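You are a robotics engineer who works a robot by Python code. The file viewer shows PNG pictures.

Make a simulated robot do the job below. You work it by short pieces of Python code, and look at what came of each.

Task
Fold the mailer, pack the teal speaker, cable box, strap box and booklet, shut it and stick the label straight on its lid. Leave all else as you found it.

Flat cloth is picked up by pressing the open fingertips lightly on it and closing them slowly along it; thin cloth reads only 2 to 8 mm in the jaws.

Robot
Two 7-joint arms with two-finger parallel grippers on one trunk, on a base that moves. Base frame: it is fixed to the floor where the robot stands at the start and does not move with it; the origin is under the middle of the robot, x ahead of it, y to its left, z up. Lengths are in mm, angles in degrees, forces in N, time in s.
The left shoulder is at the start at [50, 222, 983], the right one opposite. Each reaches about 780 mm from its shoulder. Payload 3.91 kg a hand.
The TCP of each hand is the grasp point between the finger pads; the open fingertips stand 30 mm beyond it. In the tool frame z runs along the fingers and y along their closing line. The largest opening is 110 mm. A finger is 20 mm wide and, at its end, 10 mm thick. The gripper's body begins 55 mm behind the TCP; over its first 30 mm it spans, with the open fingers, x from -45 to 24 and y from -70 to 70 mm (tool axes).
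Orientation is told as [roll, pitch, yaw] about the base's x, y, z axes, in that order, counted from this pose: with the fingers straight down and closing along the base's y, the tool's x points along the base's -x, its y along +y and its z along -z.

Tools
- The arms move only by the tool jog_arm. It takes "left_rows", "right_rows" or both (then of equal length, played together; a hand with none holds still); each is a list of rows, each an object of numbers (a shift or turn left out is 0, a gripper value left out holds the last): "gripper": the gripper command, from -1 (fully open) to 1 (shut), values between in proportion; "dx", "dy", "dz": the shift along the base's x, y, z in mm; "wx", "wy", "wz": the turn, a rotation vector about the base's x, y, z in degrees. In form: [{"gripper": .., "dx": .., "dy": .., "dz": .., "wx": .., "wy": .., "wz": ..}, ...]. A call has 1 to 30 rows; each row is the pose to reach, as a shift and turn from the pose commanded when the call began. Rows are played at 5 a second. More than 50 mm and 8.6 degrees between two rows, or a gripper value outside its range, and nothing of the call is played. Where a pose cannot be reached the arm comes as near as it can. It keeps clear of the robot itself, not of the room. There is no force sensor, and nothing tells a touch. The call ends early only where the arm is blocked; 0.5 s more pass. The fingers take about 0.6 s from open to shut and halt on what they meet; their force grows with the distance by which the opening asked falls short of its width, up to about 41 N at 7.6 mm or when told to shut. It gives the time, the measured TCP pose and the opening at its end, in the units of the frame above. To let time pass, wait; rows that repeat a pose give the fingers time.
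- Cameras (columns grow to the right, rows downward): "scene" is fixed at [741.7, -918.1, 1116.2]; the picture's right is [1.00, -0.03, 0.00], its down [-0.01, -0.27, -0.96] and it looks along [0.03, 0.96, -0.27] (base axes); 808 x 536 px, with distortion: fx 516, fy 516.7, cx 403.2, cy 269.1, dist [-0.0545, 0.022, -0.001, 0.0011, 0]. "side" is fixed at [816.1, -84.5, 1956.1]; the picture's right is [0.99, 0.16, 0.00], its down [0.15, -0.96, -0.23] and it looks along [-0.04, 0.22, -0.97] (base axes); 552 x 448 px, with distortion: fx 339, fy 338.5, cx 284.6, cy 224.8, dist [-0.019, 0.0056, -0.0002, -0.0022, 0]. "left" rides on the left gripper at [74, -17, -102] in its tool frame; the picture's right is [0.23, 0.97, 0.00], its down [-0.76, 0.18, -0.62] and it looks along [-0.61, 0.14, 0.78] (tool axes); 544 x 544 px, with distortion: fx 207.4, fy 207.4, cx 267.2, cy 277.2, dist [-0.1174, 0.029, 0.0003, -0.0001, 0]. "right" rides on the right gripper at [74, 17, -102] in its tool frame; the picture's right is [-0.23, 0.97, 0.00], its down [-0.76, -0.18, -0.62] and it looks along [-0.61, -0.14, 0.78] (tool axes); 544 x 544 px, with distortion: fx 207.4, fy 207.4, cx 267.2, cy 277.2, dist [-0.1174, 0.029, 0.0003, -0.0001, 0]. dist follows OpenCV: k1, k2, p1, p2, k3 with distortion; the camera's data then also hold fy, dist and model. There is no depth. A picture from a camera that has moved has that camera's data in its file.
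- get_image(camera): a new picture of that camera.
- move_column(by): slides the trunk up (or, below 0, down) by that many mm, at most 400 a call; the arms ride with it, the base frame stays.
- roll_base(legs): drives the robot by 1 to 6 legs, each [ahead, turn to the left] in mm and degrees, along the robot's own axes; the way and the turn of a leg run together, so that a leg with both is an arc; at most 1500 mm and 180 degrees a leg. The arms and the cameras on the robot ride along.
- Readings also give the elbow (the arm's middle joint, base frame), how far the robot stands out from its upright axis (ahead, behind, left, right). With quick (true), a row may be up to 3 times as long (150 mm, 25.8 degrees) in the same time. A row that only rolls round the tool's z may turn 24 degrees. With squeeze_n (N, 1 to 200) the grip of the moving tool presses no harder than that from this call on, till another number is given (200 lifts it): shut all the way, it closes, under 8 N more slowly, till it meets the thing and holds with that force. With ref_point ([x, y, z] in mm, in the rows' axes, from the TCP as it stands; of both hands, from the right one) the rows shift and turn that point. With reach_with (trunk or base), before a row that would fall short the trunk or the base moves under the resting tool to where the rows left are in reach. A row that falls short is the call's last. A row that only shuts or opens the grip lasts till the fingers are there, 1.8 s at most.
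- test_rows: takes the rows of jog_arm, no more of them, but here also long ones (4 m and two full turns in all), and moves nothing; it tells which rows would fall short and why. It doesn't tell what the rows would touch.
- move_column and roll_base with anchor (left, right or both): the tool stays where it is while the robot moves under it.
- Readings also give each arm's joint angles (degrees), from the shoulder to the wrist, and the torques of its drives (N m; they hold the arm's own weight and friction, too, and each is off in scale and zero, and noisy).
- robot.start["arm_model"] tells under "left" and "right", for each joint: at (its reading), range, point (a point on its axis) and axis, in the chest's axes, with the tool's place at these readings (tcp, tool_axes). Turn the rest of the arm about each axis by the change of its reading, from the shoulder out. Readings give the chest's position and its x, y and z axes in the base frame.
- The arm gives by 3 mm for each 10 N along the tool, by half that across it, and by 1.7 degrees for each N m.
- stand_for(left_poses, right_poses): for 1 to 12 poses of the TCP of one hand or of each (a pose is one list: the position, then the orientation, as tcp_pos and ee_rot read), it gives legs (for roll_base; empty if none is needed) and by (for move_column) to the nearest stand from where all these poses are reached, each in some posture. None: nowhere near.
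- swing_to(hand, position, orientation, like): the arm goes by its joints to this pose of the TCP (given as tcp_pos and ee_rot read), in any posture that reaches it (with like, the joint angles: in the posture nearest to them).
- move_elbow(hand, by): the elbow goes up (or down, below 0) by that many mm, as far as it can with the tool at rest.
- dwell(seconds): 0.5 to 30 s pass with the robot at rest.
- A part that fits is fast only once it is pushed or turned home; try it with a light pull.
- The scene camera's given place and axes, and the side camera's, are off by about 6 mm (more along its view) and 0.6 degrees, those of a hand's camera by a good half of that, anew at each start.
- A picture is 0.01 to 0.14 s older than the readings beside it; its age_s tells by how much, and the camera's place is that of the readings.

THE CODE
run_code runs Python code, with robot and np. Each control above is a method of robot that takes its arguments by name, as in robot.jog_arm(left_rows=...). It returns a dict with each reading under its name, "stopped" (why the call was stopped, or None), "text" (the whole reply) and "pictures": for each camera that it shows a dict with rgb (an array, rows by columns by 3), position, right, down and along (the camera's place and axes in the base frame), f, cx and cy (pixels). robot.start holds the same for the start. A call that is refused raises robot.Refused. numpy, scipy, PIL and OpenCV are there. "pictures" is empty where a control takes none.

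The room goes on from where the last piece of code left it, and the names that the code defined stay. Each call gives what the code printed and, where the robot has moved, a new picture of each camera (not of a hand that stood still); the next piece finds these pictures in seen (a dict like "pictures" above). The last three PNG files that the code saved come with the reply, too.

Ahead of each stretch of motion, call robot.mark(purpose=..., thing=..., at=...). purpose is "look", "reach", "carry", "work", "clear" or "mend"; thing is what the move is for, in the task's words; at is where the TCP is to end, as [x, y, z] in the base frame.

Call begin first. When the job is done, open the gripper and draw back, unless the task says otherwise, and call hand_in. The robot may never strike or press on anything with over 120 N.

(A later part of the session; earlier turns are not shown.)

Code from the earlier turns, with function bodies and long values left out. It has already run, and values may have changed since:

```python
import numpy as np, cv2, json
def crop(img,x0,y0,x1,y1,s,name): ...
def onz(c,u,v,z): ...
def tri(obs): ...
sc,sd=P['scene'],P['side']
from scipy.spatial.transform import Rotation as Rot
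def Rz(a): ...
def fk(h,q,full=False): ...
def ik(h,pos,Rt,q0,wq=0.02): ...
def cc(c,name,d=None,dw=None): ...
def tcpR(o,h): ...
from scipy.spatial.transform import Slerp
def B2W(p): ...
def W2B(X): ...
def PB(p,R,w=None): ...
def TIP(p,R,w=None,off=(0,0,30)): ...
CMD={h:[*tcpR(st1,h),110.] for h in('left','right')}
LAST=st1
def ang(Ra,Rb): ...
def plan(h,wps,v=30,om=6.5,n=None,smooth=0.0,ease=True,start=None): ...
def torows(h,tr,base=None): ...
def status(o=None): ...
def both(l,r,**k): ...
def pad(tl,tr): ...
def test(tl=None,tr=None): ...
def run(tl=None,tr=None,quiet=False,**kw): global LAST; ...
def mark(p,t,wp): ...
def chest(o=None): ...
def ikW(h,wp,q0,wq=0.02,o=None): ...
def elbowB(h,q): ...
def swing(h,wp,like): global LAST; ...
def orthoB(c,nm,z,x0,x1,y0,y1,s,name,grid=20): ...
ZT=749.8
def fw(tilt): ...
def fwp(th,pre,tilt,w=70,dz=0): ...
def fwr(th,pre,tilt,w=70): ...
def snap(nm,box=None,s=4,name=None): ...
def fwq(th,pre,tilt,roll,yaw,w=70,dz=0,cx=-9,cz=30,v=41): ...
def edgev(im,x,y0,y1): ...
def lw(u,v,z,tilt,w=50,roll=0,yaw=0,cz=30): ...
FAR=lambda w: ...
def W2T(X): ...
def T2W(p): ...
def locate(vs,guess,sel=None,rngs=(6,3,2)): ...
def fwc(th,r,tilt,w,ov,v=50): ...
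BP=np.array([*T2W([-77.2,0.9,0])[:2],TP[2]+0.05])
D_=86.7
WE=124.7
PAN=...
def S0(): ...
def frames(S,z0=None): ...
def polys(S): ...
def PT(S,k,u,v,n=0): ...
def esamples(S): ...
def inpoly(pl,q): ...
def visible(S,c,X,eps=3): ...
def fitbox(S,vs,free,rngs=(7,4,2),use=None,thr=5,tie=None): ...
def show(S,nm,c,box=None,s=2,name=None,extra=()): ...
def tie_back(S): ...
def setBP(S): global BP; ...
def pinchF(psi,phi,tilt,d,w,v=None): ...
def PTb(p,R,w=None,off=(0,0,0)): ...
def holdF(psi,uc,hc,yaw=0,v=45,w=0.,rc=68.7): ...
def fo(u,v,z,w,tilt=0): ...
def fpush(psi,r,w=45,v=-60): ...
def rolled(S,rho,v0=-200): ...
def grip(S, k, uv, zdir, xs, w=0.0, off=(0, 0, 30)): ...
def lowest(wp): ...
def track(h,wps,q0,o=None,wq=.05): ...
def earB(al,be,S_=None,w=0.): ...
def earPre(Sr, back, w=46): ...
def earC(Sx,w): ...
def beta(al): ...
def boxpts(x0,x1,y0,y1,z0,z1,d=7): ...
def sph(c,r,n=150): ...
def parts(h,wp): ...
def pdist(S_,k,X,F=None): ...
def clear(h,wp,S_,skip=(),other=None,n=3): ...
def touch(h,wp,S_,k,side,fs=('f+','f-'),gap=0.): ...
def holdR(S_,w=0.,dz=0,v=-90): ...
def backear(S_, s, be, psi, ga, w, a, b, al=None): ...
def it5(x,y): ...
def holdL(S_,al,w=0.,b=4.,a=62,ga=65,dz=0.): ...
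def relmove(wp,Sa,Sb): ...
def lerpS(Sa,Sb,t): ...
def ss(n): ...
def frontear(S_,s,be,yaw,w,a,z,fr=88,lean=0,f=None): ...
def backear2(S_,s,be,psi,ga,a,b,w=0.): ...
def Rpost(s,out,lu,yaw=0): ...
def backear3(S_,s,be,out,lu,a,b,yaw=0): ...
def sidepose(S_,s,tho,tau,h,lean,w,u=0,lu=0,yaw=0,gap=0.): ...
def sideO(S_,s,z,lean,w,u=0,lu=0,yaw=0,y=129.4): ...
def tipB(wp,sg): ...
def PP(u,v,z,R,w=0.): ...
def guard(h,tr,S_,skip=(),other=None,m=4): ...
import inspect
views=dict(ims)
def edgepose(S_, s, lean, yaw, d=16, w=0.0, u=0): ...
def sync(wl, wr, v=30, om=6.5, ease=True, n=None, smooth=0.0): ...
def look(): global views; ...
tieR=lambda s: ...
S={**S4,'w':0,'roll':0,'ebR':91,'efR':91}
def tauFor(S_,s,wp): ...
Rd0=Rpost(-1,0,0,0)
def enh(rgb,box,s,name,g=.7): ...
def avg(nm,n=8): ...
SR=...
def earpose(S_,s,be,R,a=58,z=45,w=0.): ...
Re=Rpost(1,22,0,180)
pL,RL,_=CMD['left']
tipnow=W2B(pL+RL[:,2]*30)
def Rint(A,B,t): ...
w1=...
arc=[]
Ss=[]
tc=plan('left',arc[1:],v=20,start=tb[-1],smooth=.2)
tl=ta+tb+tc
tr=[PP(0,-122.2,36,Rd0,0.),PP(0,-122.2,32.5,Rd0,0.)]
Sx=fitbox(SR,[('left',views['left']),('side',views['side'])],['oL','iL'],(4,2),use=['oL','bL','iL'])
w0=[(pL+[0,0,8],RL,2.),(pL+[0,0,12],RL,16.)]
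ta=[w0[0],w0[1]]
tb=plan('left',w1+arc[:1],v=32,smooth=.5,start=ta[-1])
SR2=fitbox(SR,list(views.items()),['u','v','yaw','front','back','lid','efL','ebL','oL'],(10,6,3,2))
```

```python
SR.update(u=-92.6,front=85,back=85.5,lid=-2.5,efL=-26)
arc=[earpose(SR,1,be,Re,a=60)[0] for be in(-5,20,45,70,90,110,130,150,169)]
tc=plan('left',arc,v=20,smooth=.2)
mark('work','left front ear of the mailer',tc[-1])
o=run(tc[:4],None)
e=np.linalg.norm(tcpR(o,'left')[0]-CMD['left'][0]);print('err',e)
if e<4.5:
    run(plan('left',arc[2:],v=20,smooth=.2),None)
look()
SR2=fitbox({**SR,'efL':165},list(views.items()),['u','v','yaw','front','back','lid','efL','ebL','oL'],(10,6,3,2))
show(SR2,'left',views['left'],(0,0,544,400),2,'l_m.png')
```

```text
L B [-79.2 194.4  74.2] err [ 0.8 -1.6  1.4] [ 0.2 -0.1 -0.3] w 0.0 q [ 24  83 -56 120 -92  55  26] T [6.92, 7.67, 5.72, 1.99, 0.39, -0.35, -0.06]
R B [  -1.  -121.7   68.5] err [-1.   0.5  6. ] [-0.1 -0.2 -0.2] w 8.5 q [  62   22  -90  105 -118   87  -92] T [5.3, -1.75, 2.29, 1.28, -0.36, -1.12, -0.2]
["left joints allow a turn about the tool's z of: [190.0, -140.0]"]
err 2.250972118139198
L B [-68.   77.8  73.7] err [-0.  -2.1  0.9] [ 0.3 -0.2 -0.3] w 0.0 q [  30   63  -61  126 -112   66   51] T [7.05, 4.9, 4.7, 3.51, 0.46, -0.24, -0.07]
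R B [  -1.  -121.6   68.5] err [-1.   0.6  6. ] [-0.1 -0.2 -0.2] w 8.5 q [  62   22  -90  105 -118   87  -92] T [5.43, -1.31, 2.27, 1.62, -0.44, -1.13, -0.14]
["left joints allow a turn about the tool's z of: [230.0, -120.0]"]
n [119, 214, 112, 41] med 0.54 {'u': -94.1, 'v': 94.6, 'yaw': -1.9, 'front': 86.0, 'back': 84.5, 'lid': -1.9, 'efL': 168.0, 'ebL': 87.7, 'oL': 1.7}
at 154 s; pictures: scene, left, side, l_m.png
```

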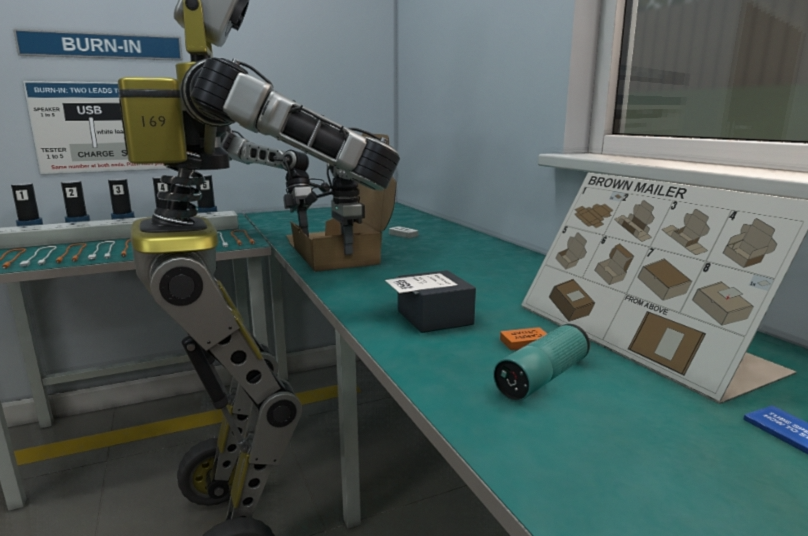

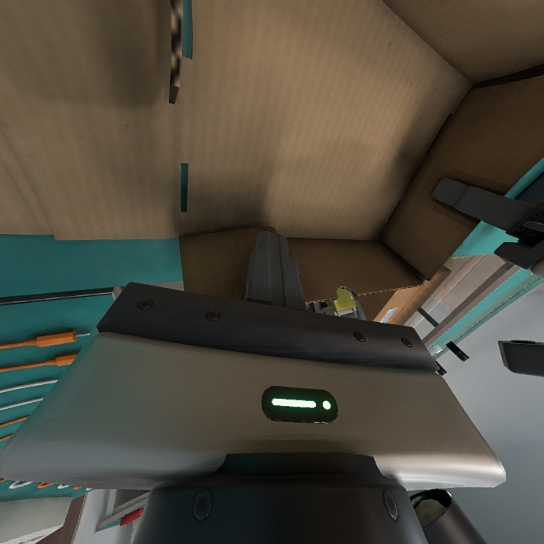

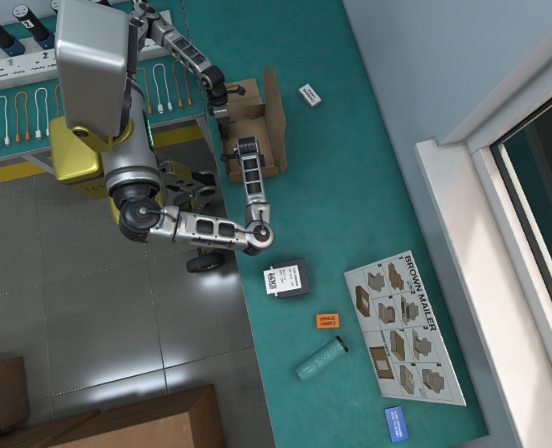

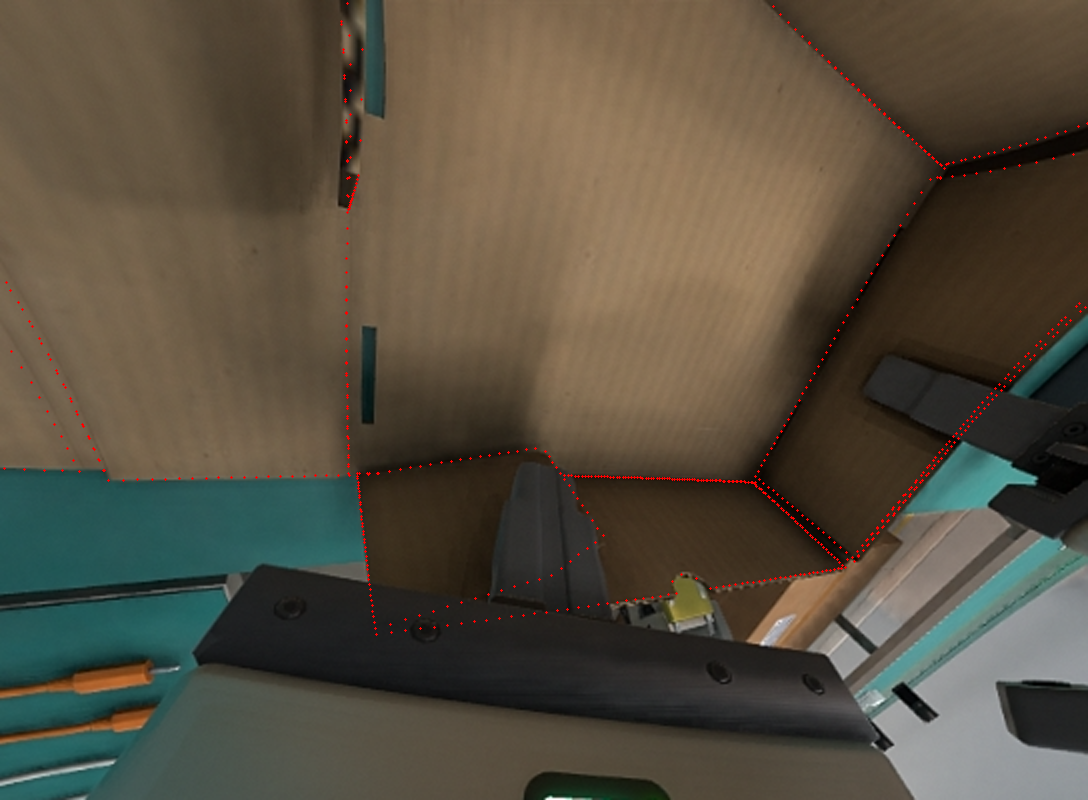

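```python
crop(sd['rgb'],0,0,230,170,6,'a.png');crop(sc['rgb'],0,150,300,290,5,'b.png')
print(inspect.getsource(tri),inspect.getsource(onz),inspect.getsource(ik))
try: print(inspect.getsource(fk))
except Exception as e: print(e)
```

```text
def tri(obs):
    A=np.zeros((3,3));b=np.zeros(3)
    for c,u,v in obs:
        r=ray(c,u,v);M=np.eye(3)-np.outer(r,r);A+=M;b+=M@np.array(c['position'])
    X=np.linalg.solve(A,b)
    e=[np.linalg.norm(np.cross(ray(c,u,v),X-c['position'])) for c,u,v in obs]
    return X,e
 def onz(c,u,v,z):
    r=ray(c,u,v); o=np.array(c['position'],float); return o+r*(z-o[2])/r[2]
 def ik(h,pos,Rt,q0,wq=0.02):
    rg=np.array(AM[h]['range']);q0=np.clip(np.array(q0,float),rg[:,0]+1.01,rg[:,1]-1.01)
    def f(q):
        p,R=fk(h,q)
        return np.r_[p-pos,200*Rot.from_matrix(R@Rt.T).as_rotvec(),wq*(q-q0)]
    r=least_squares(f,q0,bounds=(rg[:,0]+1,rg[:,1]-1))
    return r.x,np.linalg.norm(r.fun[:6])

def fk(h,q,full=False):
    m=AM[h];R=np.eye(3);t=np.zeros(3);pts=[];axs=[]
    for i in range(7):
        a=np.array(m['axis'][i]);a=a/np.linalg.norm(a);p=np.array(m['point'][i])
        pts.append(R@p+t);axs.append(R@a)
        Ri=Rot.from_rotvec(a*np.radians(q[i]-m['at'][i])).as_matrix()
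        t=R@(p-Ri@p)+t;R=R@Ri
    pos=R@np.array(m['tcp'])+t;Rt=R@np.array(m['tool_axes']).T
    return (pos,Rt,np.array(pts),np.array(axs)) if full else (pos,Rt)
at 154 s; pictures: a.png, b.png
```

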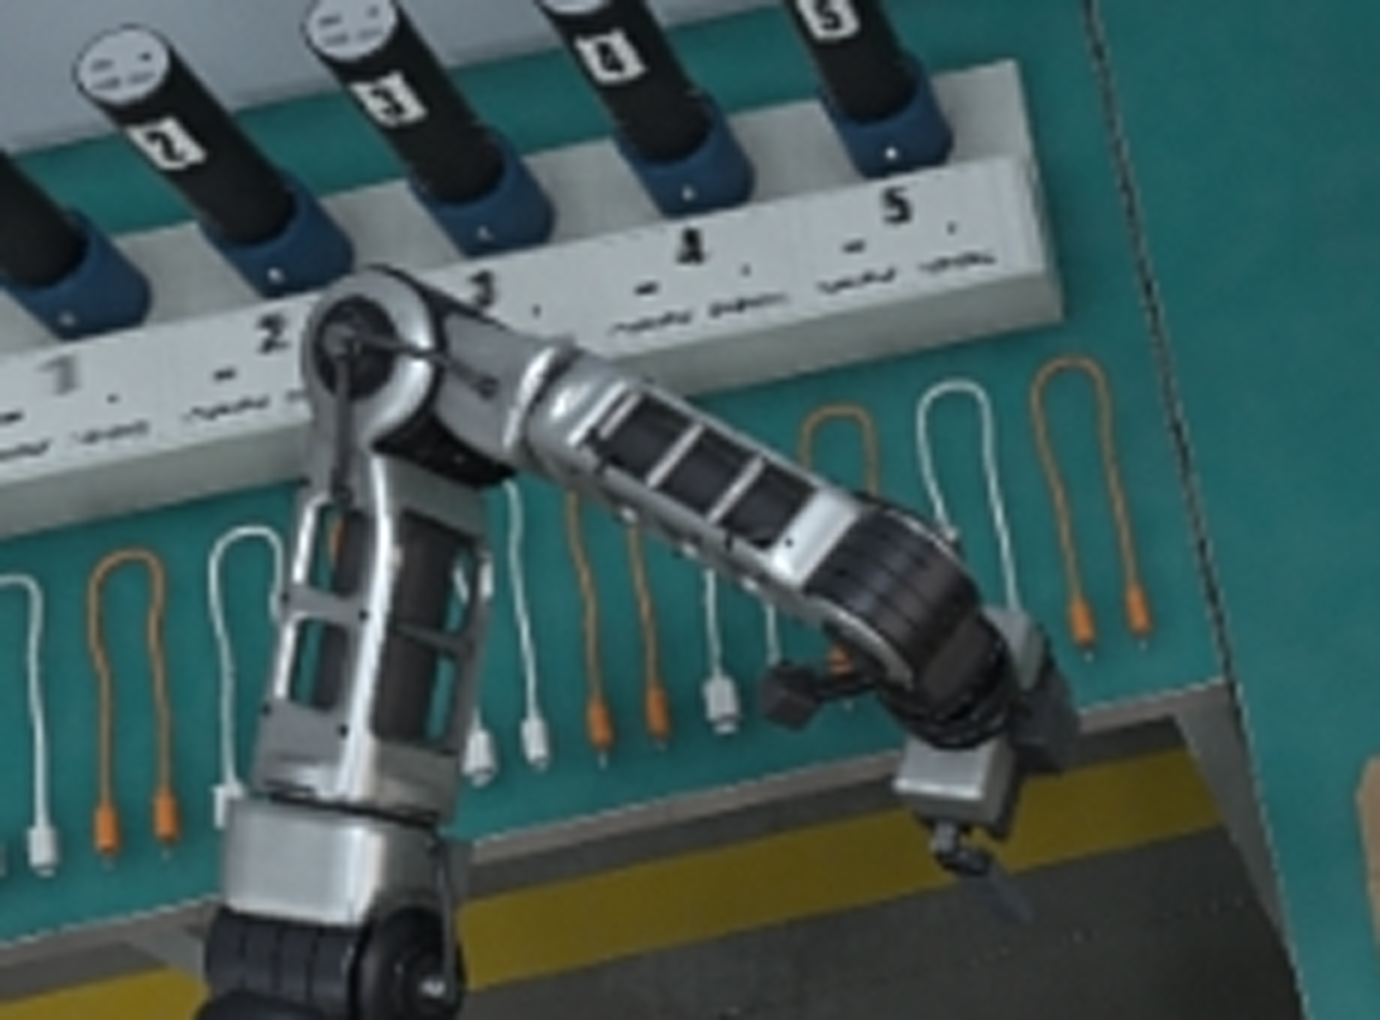

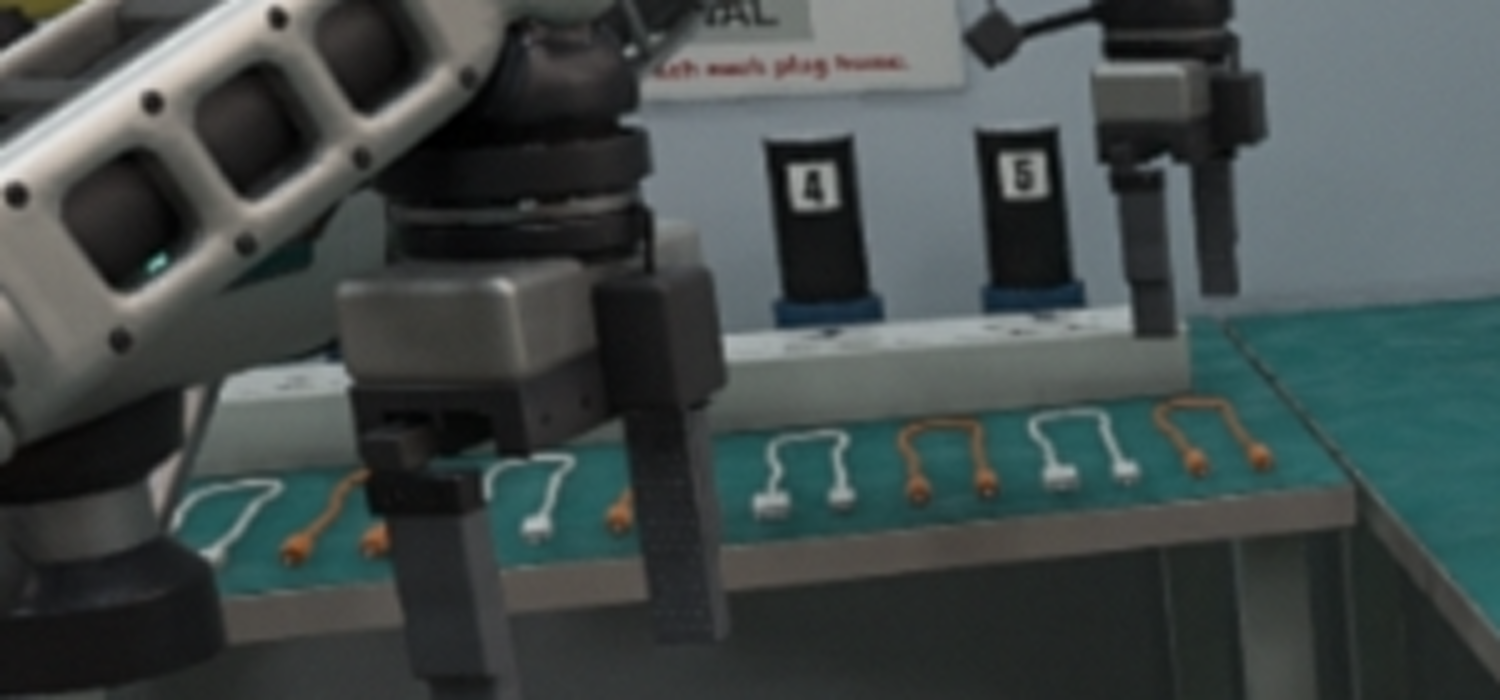

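```python
cs,cd=cc(sc,'scene'),cc(sd,'side')
for a,b in[((1024/5,150+175/5),(828/6,12/6)),((813/5,150+187/5),(608/6,57/6))]:
    X,e=tri([(cs,*a),(cd,*b)]);print(W2T(X).round(),np.round(e,1))
print('tester corner',W2T(onz(cd,1060/6,318/6,ZT)).round())
def armpts(h,q,o=None):
    cp,cR=chest(o);_,_,P,_=fk(h,q,True);return [W2T(cp+cR@P[i]).round().tolist() for i in(3,5)]
S=dict(SR);S.update(u=-93,yaw=-1.8,efL=86,ebL=87.7,back=84.5,lid=-2,oL=0.5);setBP(S)
Rl=lambda out,lu=0,yw=180:Rpost(1,out,lu,yw)
rel=[earpose(S,1,be,Re,a=60,z=z)[0] for be,z in((150,47),(130,50),(110,54),(90,58))]
wl=rel+[PP(-28,175,68,Rl(28)),PP(-24,250,84,Rl(40)),PP(-22,316,70,Rl(49)),PP(-22,322,34,Rl(51))]
for wp,q in zip(wl,track('left',wl,LAST['left_joint angles'])): print(tipB(wp,1),clear('left',wp,rolled(S,7,-128) if tipB(wp,1)[1]>200 else S,('efL',),CMD['right'],3),q[0],q[1],armpts('left',q[0]))
ancR=tuple(CMD['right']);baseR=(ancR[0]+[0,0,6.5],ancR[1],0.)
wr=[baseR,relmove(baseR,S,rolled(S,7.5,-128))];print(track('right',wr,LAST['right_joint angles']));print(W2B(PT(rolled(S,7.5,-128),'iL',0,299.2)))
```

```text
[-374.  725.  137.] [0.5 0.5]
[-514.  723.  138.] [0.9 0.9]
tester corner [-289.  586.    0.]
[-48.0, 80.0, 47.0] f-/front:31 f+/front:31 body/front:33 [  32.   63.  -60.  123. -107.   66.   47.] 0.0 [[-321.0, 474.0, 295.0], [-138.0, 256.0, 251.0]]
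[-36.0, 97.0, 50.0] cam/dL:33 f-/ebL:35 f+/ebL:40 [  33.   65.  -59.  120. -104.   67.   43.] 0.0 [[-324.0, 479.0, 305.0], [-125.0, 277.0, 253.0]]
[-31.0, 117.0, 54.0] f-/ebL:28 cam/dL:28 f+/ebL:30 [  33.   67.  -57.  118. -100.   66.   39.] 0.0 [[-329.0, 484.0, 313.0], [-116.0, 296.0, 259.0]]
[-32.0, 135.0, 58.0] f+/ebL:30 f-/ebL:31 cam/dL:32 [ 33.  70. -57. 118. -97.  65.  35.] 0.0 [[-337.0, 490.0, 325.0], [-119.0, 311.0, 263.0]]
[-28.0, 175.0, 68.0] f+/ebL:46 f-/ebL:53 cam/dL:57 [ 30.  76. -53. 111. -82.  62.  19.] 0.0 [[-356.0, 501.0, 348.0], [-111.0, 373.0, 264.0]]
[-24.0, 250.0, 84.0] f-/iL:26 f+/iL:34 f+/bL:52 [ 26.  80. -49.  92. -57.  69. -10.] 0.1 [[-370.0, 506.0, 364.0], [-104.0, 486.0, 252.0]]
[-22.0, 316.0, 70.0] f+/iL:24 f-/iL:24 f-/table:62 [ 27.  72. -47.  66. -50.  86. -28.] 0.1 [[-350.0, 495.0, 329.0], [-98.0, 574.0, 213.0]]
[-22.0, 322.0, 34.0] f+/iL:23 f-/table:26 f-/iL:32 [ 28.  66. -48.  54. -52.  89. -34.] 0.0 [[-335.0, 482.0, 305.0], [-101.0, 592.0, 176.0]]
[(array([  62.,   22.,  -90.,  105., -118.,   87.,  -92.]), np.float64(0.0)), (array([  60.,   28.,  -88.,  109., -118.,   80.,  -95.]), np.float64(0.0))]
[2.46322171e-14 2.95343778e+02 5.79911401e+01]
at 154 s; pictures: none, as the robot has not moved
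```

```python
wr=[ancR]*3+[(ancR[0]+[0,0,3],ancR[1],0.),baseR,relmove(baseR,S,rolled(S,3.5,-128)),relmove(baseR,S,rolled(S,7,-128)),relmove(baseR,S,rolled(S,7.5,-128))]
wl[-1]=PP(-22,318,36,Rl(51))
tl,tr=sync(wl,wr,v=26,om=5,smooth=.4);print(len(tl));test(tl,tr)
mark('reach','left side wall of the mailer',tl[-1]);run(tl,tr)
look()
S2=fitbox(rolled(S,7,-128),list(views.items()),['u','v','w','roll','pitch','yaw','front','back','lid','efL','ebL','oL'],(14,8,4,2))
print([W2B(PT(S2,'iL',u,299.2)).round(1) for u in(-80,-22,80)])
show(S2,'left',views['left'],(0,0,544,400),2,'l_m.png');show(S2,'side',views['side'],(190,40,310,220),6,'s_m.png')
```

```text
15
TEST every row is in reach
L B [-21.6 340.7  55.1] err [ 0.4 -0.6  0.2] [-0.4  0.2  0.1] w 0.0 q [ 28  66 -49  56 -51  88 -33] T [8.82, 10.28, 5.0, 1.11, 0.82, 0.35, -0.06]
R B [   1.5 -131.2   68.8] err [-0.4  0.5 -0.3] [-0.3  0.1  0.1] w 8.5 q [  60   28  -88  109 -118   80  -95] T [8.02, 0.3, 4.15, 3.45, 0.03, -0.35, -0.1]
["left joints allow a turn about the tool's z of: [140.0, -210.0]", "right joints allow a turn about the tool's z of: [300.0, -80.0]"]
n [182, 270, 157, 63] med 0.51 {'u': -92.5, 'v': 96.3, 'w': 16.2, 'roll': 7.6, 'pitch': 0.8, 'yaw': -1.6, 'front': 84.7, 'back': 86.7, 'lid': -3.7, 'efL': 87.5, 'ebL': 88.1, 'oL': 1.0}
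[array([-80.1, 297.6,  60.4]), array([-22.1, 297.8,  59.6]), array([ 79.9, 298.2,  58.1])]
at 157 s; pictures: scene, right, left, side, l_m.png, s_m.png
```

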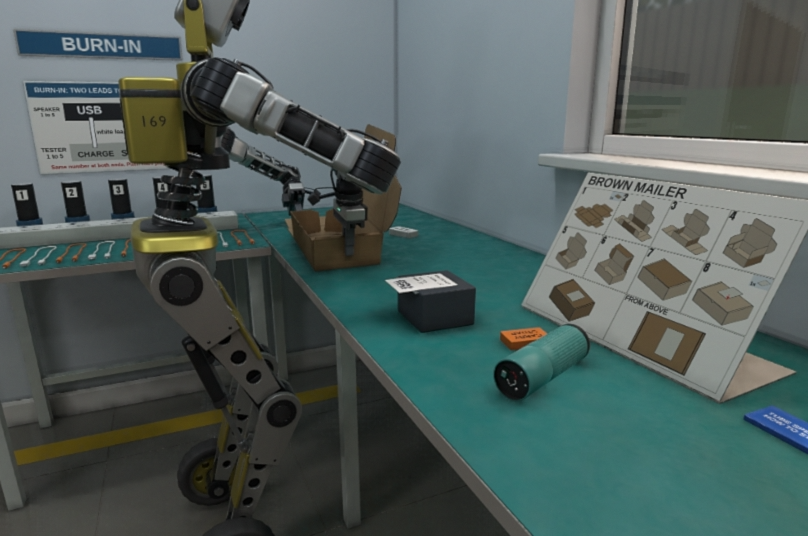

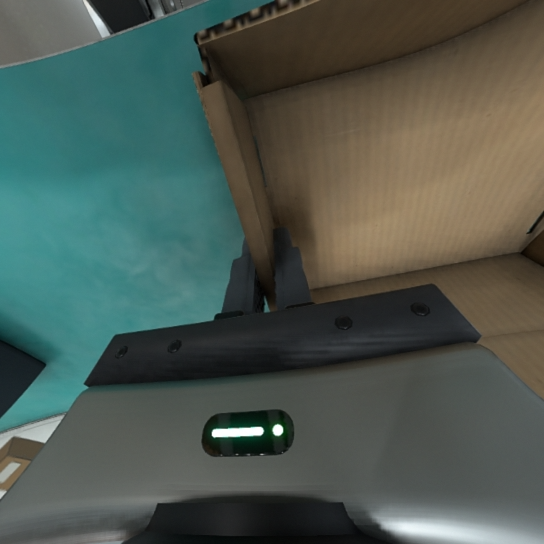

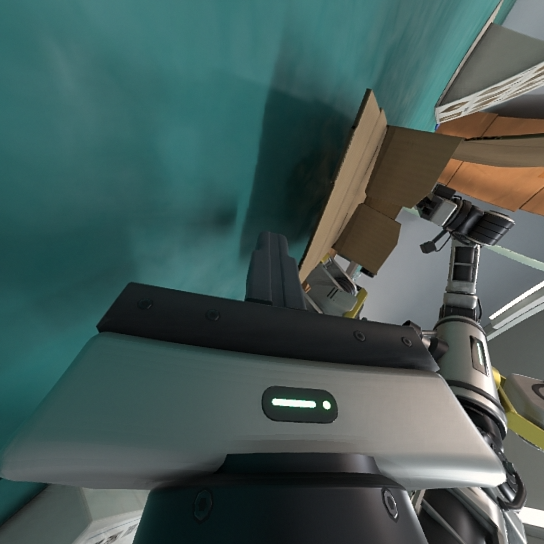

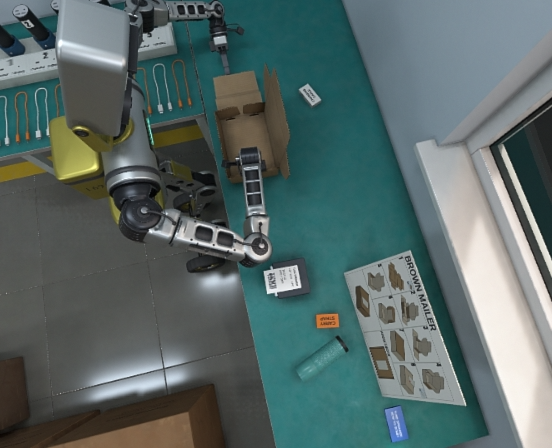

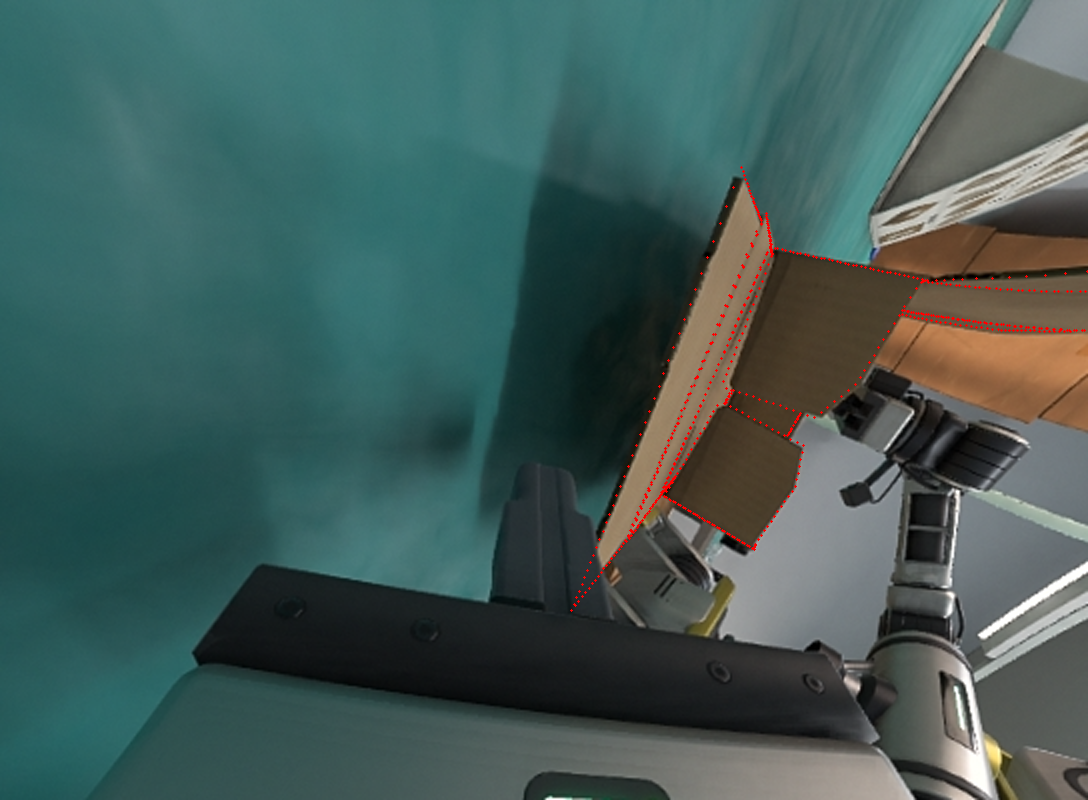

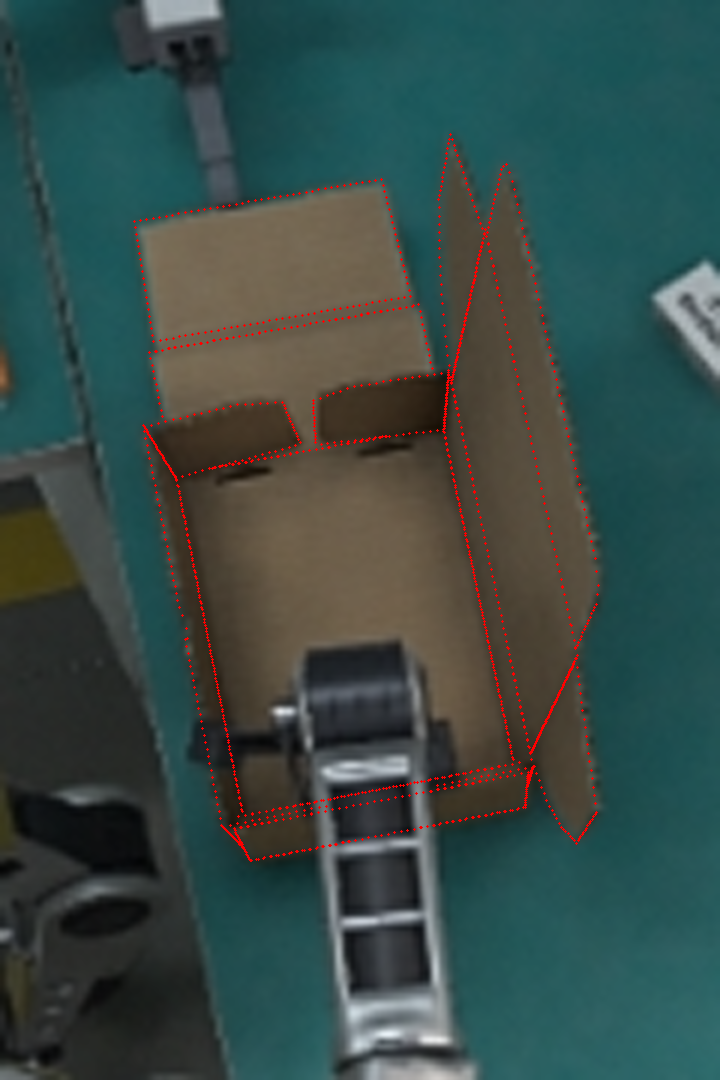

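```python
def edgepose(S_,s,lean,yaw,d=16,w=0.,u=0):
    n='L' if s>0 else 'R';R=Rpost(s,lean,0,yaw);sg=1 if (R[:,1]@(Rz(BP[2])@[0,-s,0]))>0 else -1
    E=PT(S_,'i'+n,u,s*299.2,-1.2)
    return (E-R@np.array([0,sg*(w/2+10),30-d]),R,w)
S.update(u=-92.6,v=94.8,yaw=-1.7,efL=88,ebL=88,back=85.5,lid=-3,front=85,oL=0);setBP(S)
U=-16
wl=[];wr=[];Ss=[]
for rho,th,ta,d,dz in[(7.5,0,0,14,-8),(6.5,5,1.5,15,0),(4.5,13,4,15,0),(2,21,6,15,0),(0,29,8,15,0)]:
    Sx={**rolled(S,rho,-128),'oL':th,'bL':ta*.52,'iL':ta*.48};Ss.append(Sx)
    p,R,w=edgepose(Sx,1,51,180,d,u=U);wl.append((p+[0,0,dz],R,w));wr.append(relmove(baseR,S,rolled(S,rho,-128)))
for e in[(36,10,66,51,0),(44,11,58,51,0),(55,13,48,50,10),(66,15,40,47,26),(78,18,34,44,40),(89,25,31,41,46),(91,45,33,39,46),(91,60,35,36,46)]:
    wp,Sx=sidepose(S,1,*e,u=U,yaw=180);wl.append(wp);Ss.append(Sx);wr.append(ancR)
for e in[(76,34,46),(73,25,46),(69,15,45),(61,6,43),(53,0,37),(46.5,0,27),(42.5,0,16),(41,0,7)]:
    wp=sideO(S,1,*e,u=U,yaw=180,y=129.2);wl.append(wp);Sx,ta=tauFor(S,1,wp);Ss.append(Sx);wr.append(ancR)
for wp,r,Sx,q in zip(wl,wr,Ss,track('left',wl,LAST['left_joint angles'])): print(tipB(wp,1),tipB(wp,-1),round(Sx['bL']+Sx['iL']),W2B(PT(Sx,'iL',0,299.2)).round(),clear('left',wp,Sx,('oL','bL','iL','efL','ebL'),r,3),q[0],q[1])
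```

```text
[-16.0, 291.0, 31.0] [-16.0, 291.0, 31.0] 0 [ -0. 296.  57.] f-/table:23 body/table:31 f+/table:31 [ 26.  66. -49.  62. -51.  83. -30.] 0.0
[-16.0, 289.0, 48.0] [-16.0, 289.0, 48.0] 2 [ -0. 294.  66.] f-/table:40 body/table:48 f+/table:48 [ 26.  69. -49.  66. -50.  82. -27.] 0.0
[-16.0, 284.0, 60.0] [-16.0, 284.0, 60.0] 4 [ -0. 289.  78.] f-/table:52 body/table:59 f+/table:60 [ 26.  71. -48.  70. -49.  82. -26.] 0.0
[-16.0, 277.0, 66.0] [-16.0, 277.0, 66.0] 6 [  0. 282.  85.] f-/table:59 body/table:66 f+/table:66 [ 26.  72. -48.  72. -49.  80. -24.] 0.0
[-16.0, 267.0, 76.0] [-16.0, 267.0, 76.0] 8 [  0. 271.  94.] f-/table:68 body/table:75 f+/table:76 [ 25.  73. -48.  76. -48.  79. -22.] 0.0
[-16.0, 253.0, 94.0] [-16.0, 253.0, 94.0] 10 [ -0. 257. 113.] f-/table:86 body/table:93 f+/table:94 [ 25.  76. -47.  82. -48.  77. -19.] 0.0
[-16.0, 233.0, 104.0] [-16.0, 233.0, 104.0] 11 [ -0. 239. 130.] f-/table:96 body/table:104 f+/table:104 [ 25.  77. -47.  87. -48.  74. -15.] 0.0
[-16.0, 205.0, 114.0] [-16.0, 212.0, 106.0] 13 [ -0. 209. 150.] f-/table:98 f+/front:106 f+/dL:107 [ 26.  78. -48.  93. -49.  70. -10.] 0.0
[-16.0, 178.0, 119.0] [-16.0, 196.0, 100.0] 15 [ -0. 176. 164.] cam/dL:91 f+/front:91 f-/table:92 [ 27.  78. -48.  99. -54.  66.  -4.] 0.0
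[-16.0, 150.0, 120.0] [-16.0, 179.0, 92.0] 18 [  0. 137. 170.] cam/dL:67 f+/front:80 f-/table:85 [ 28.  77. -49. 104. -61.  64.   4.] 0.0
[-16.0, 122.0, 118.0] [-16.0, 157.0, 87.0] 25 [  0.  95. 165.] cam/dL:41 f-/front:74 f+/front:75 [ 30.  74. -51. 109. -68.  62.  12.] 0.0
[-16.0, 105.0, 112.0] [-16.0, 140.0, 83.0] 45 [  0.  65. 146.] cam/dL:27 f-/front:68 f+/front:72 [ 31.  72. -52. 111. -74.  61.  18.] 0.0
[-16.0, 97.0, 106.0] [-16.0, 134.0, 79.0] 60 [  0.  52. 129.] cam/dL:20 f-/front:67 f+/front:70 [ 33.  71. -53. 113. -79.  62.  24.] 0.0
[-16.0, 91.0, 102.0] [-16.0, 129.0, 76.0] 73 [  0.  46. 113.] cam/dL:16 f-/front:66 f-/floor:69 [ 34.  69. -54. 114. -83.  62.  27.] 0.0
[-16.0, 88.0, 92.0] [-16.0, 129.0, 73.0] 87 [ 0. 42. 93.] cam/dL:16 cam/lid:52 f-/front:66 [ 37.  66. -56. 117. -95.  68.  38.] 0.0
[-16.0, 86.0, 81.0] [-16.0, 129.0, 69.0] 104 [ 0. 43. 68.] cam/dL:16 cam/lid:34 cam/tuck:54 [  41.   61.  -60.  120. -106.   77.   48.] 0.0
[-16.0, 86.0, 65.0] [-16.0, 129.0, 61.0] 124 [ 0. 54. 41.] cam/dL:15 cam/lid:21 cam/tuck:47 [  43.   56.  -64.  120. -115.   85.   55.] 0.0
[-16.0, 92.0, 53.0] [-16.0, 129.0, 53.0] 141 [ 0. 70. 22.] cam/dL:14 cam/lid:16 cam/tuck:49 [  44.   53.  -67.  119. -120.   90.   58.] 0.0
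[-16.0, 102.0, 46.0] [-16.0, 129.0, 46.0] 156 [ 0. 88. 10.] cam/dL:14 cam/lid:17 f+/floor:44 [  43.   53.  -67.  119. -121.   89.   57.] 0.0
[-16.0, 113.0, 42.0] [-16.0, 129.0, 42.0] 171 [  0. 109.   3.] cam/dL:13 cam/lid:18 f+/floor:40 [  43.   54.  -67.  118. -121.   88.   56.] 0.0
[-16.0, 122.0, 41.0] [-16.0, 129.0, 41.0] 180 [  0. 121.   2.] cam/dL:13 cam/lid:21 f+/floor:39 [  43.   55.  -67.  118. -121.   87.   55.] 0.0
at 157 s; pictures: none, as the robot has not moved
```

```python
tl,tr=sync(wl[:15],wr[:15],v=14,om=3.5,smooth=.15);print(len(tl));test(tl,tr)
mark('work','left side wall of the mailer',tl[-1])
k=12
o=run(tl[:k],tr[:k]);e=np.linalg.norm(tcpR(o,'left')[0]-CMD['left'][0]);print('err',e,tipB(CMD['left'],1))
if e<4: run(tl[k:],tr[k:])
look()
S5=fitbox({**Ss[14],'bL':35,'iL':45},list(views.items()),['u','v','yaw','roll','oL','iL','front','back','lid'],(8,4,2))
show(S5,'left',views['left'],(60,0,504,400),3,'l_m.png')
```

```text
24
TEST every row is in reach
L B [-15.2 233.  128.7] err [ 0.8 -1.2  0.2] [0.  0.1 0.1] w 7.8 q [ 25  78 -47  92 -49  71 -11] T [7.99, 8.49, 5.89, 1.75, 1.06, 0.14, -0.13]
R B [   0.  -122.5   68.3] err [-1.2  0.3  5.8] [-0.1  0.  -0.3] w 8.5 q [  62   22  -91  105 -118   86  -92] T [5.81, -0.46, 2.41, 0.78, -0.67, -1.11, -0.13]
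["left joints allow a turn about the tool's z of: [170.0, -180.0]", "right joints allow a turn about the tool's z of: [290.0, -80.0]"]
err 1.4173252282701672 [-16.0, 208.0, 113.0]
L B [-17.3 122.  112.3] err [-1.3  1.   2.4] [0.2 0.  0.3] w 46.1 q [ 39  67 -58 118 -94  68  39] T [8.56, 2.69, 5.1, 2.61, 0.63, -0.92, -0.1]
R B [ 1.000e-01 -1.224e+02  6.820e+01] err [-1.2  0.4  5.7] [-0.1  0.  -0.2] w 8.5 q [  62   22  -91  105 -118   86  -92] T [5.73, -0.23, 2.44, 1.37, -0.63, -1.2, -0.08]
["left joints allow a turn about the tool's z of: [210.0, -130.0]", "right joints allow a turn about the tool's z of: [290.0, -80.0]"]
n [123, 224, 113, 62] med 0.57 {'u': -90.2, 'v': 96.4, 'yaw': -2.3, 'roll': -0.0, 'oL': 92.9, 'iL': 42.5, 'front': 84.9, 'back': 88.5, 'lid': -6.8}
at 162 s; pictures: scene, right, left, side, l_m.png
```

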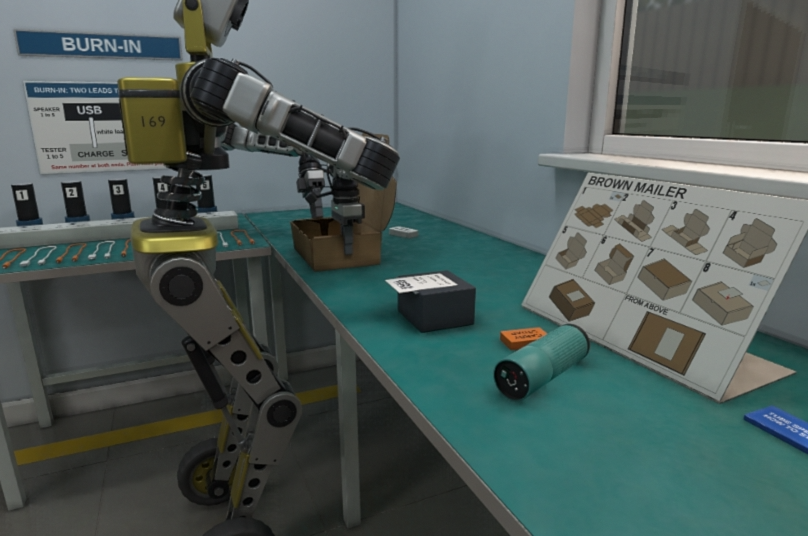

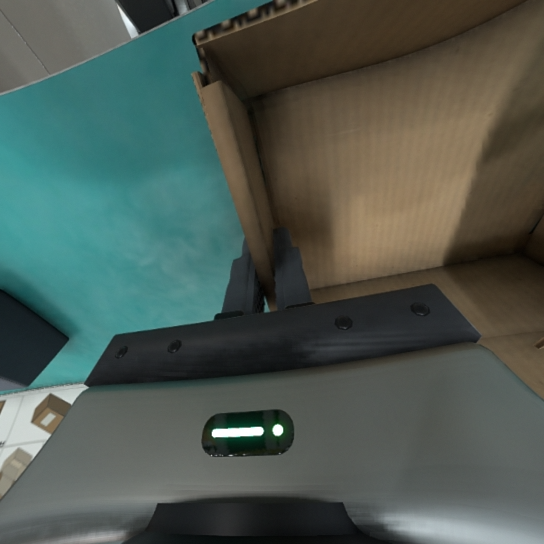

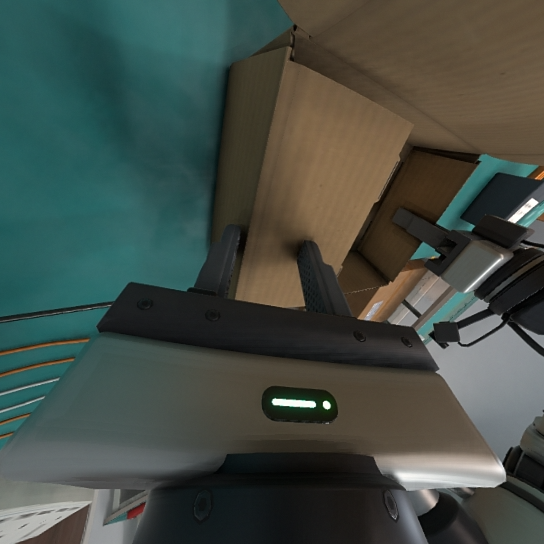

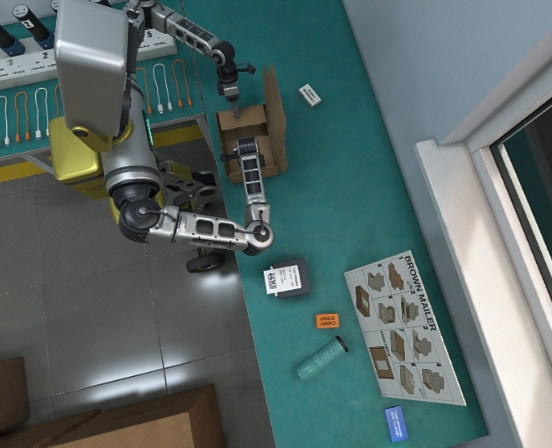

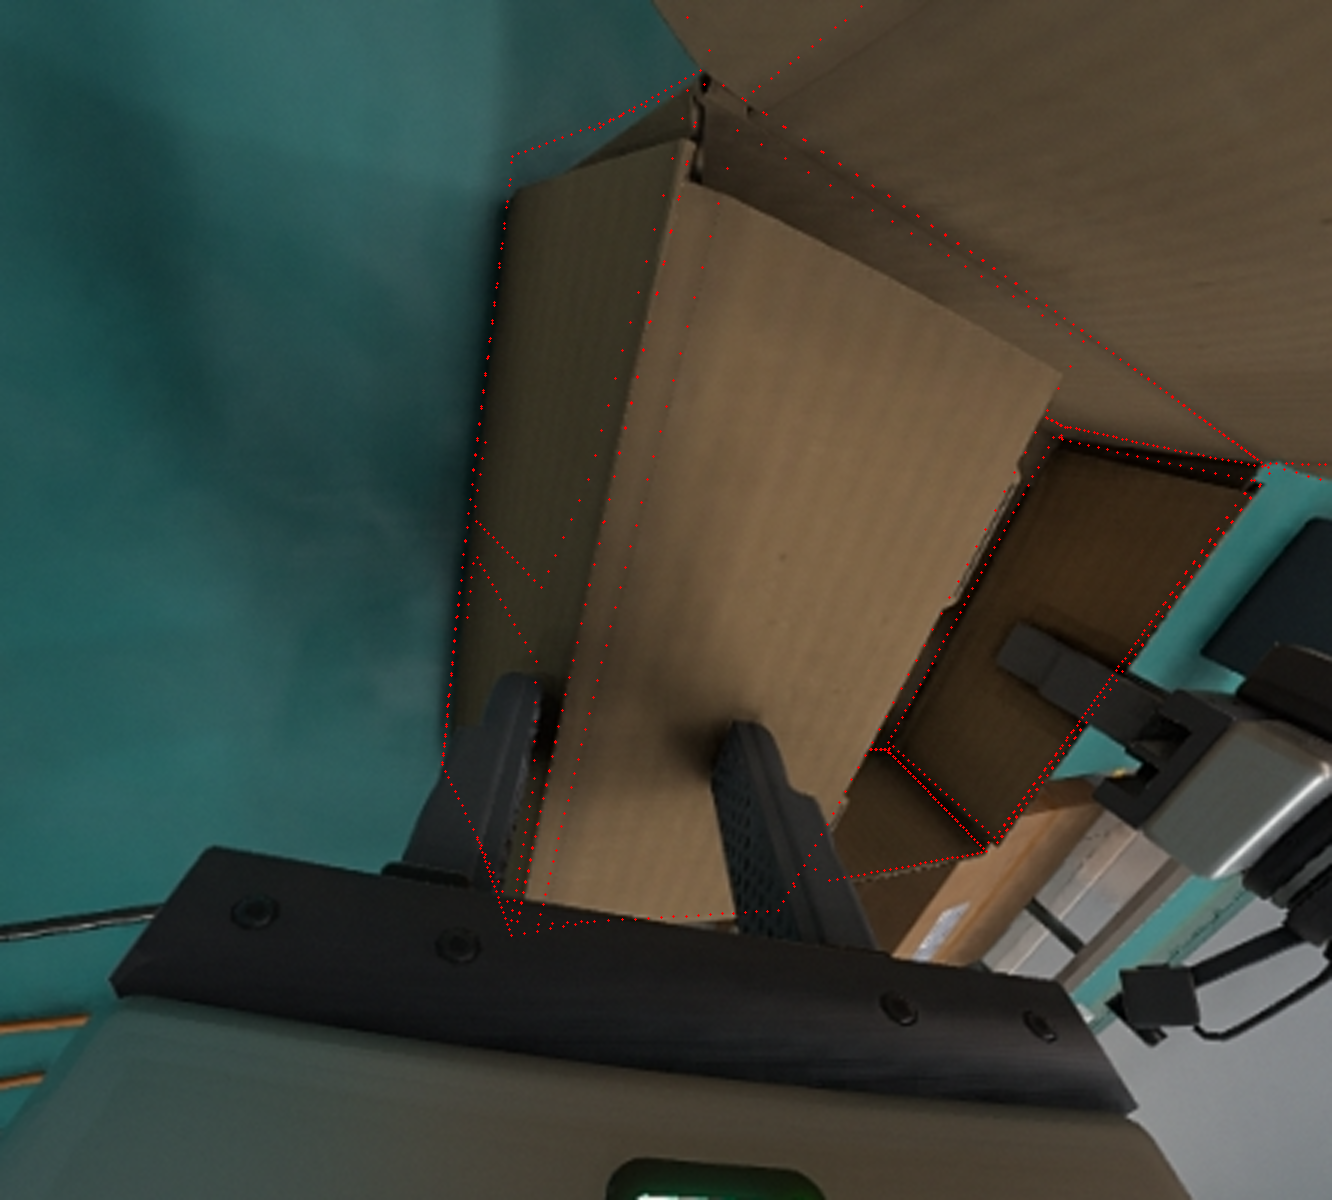

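```python
Rl0=Rpost(1,0,0,180)
wl2=[sideO(S,1,*e,u=U,yaw=180,y=129.6) for e in[(69,15,45),(61,6,43),(53,0,37),(47,0,27),(43.5,0,16)]]+[PP(U,125.3,42.5,Rl0,6.),PP(U,125.2,42.5,Rl0,2.)]
tl=plan('left',wl2,v=8,om=3.5);tl+=[tl[-1]];print([round(t[2]) for t in tl])
mark('work','left side wall of the mailer',tl[-1]);o=run(tl,None)
if o['left_gripper_width']<10:
    p,R=tcpR(o,'left');b=W2B(p);ancL=PP(U,b[1],b[2]-30-6,Rl0,2.)
    run([ancL],None)
cl=avg('left');cr=avg('right')
enh(cl['rgb'],(200,0,400,320),4,'l_z.png');enh(cr['rgb'],(400,0,544,330),4,'r_z.png')
```

```text
[46, 46, 45, 45, 44, 44, 42, 39, 32, 21, 9, 2, 2]
L B [-15.6 124.1  78.6] err [ 0.4 -1.1  6.1] [-0.7 -0.5 -0. ] w 14.3 q [  44   56  -68  119 -119   86   55] T [4.71, 2.51, 1.98, 1.49, 0.57, -0.46, -0.12]
R B [   0.2 -122.7   68.2] err [-1.1  0.2  5.7] [ 0.   0.  -0.2] w 8.5 q [  62   22  -91  105 -118   86  -92] T [5.75, -0.49, 2.36, 1.36, -0.53, -1.0, -0.08]
["left joints allow a turn about the tool's z of: [230.0, -140.0]"]
at 165 s; pictures: scene, left, side, l_z.png, r_z.png
```

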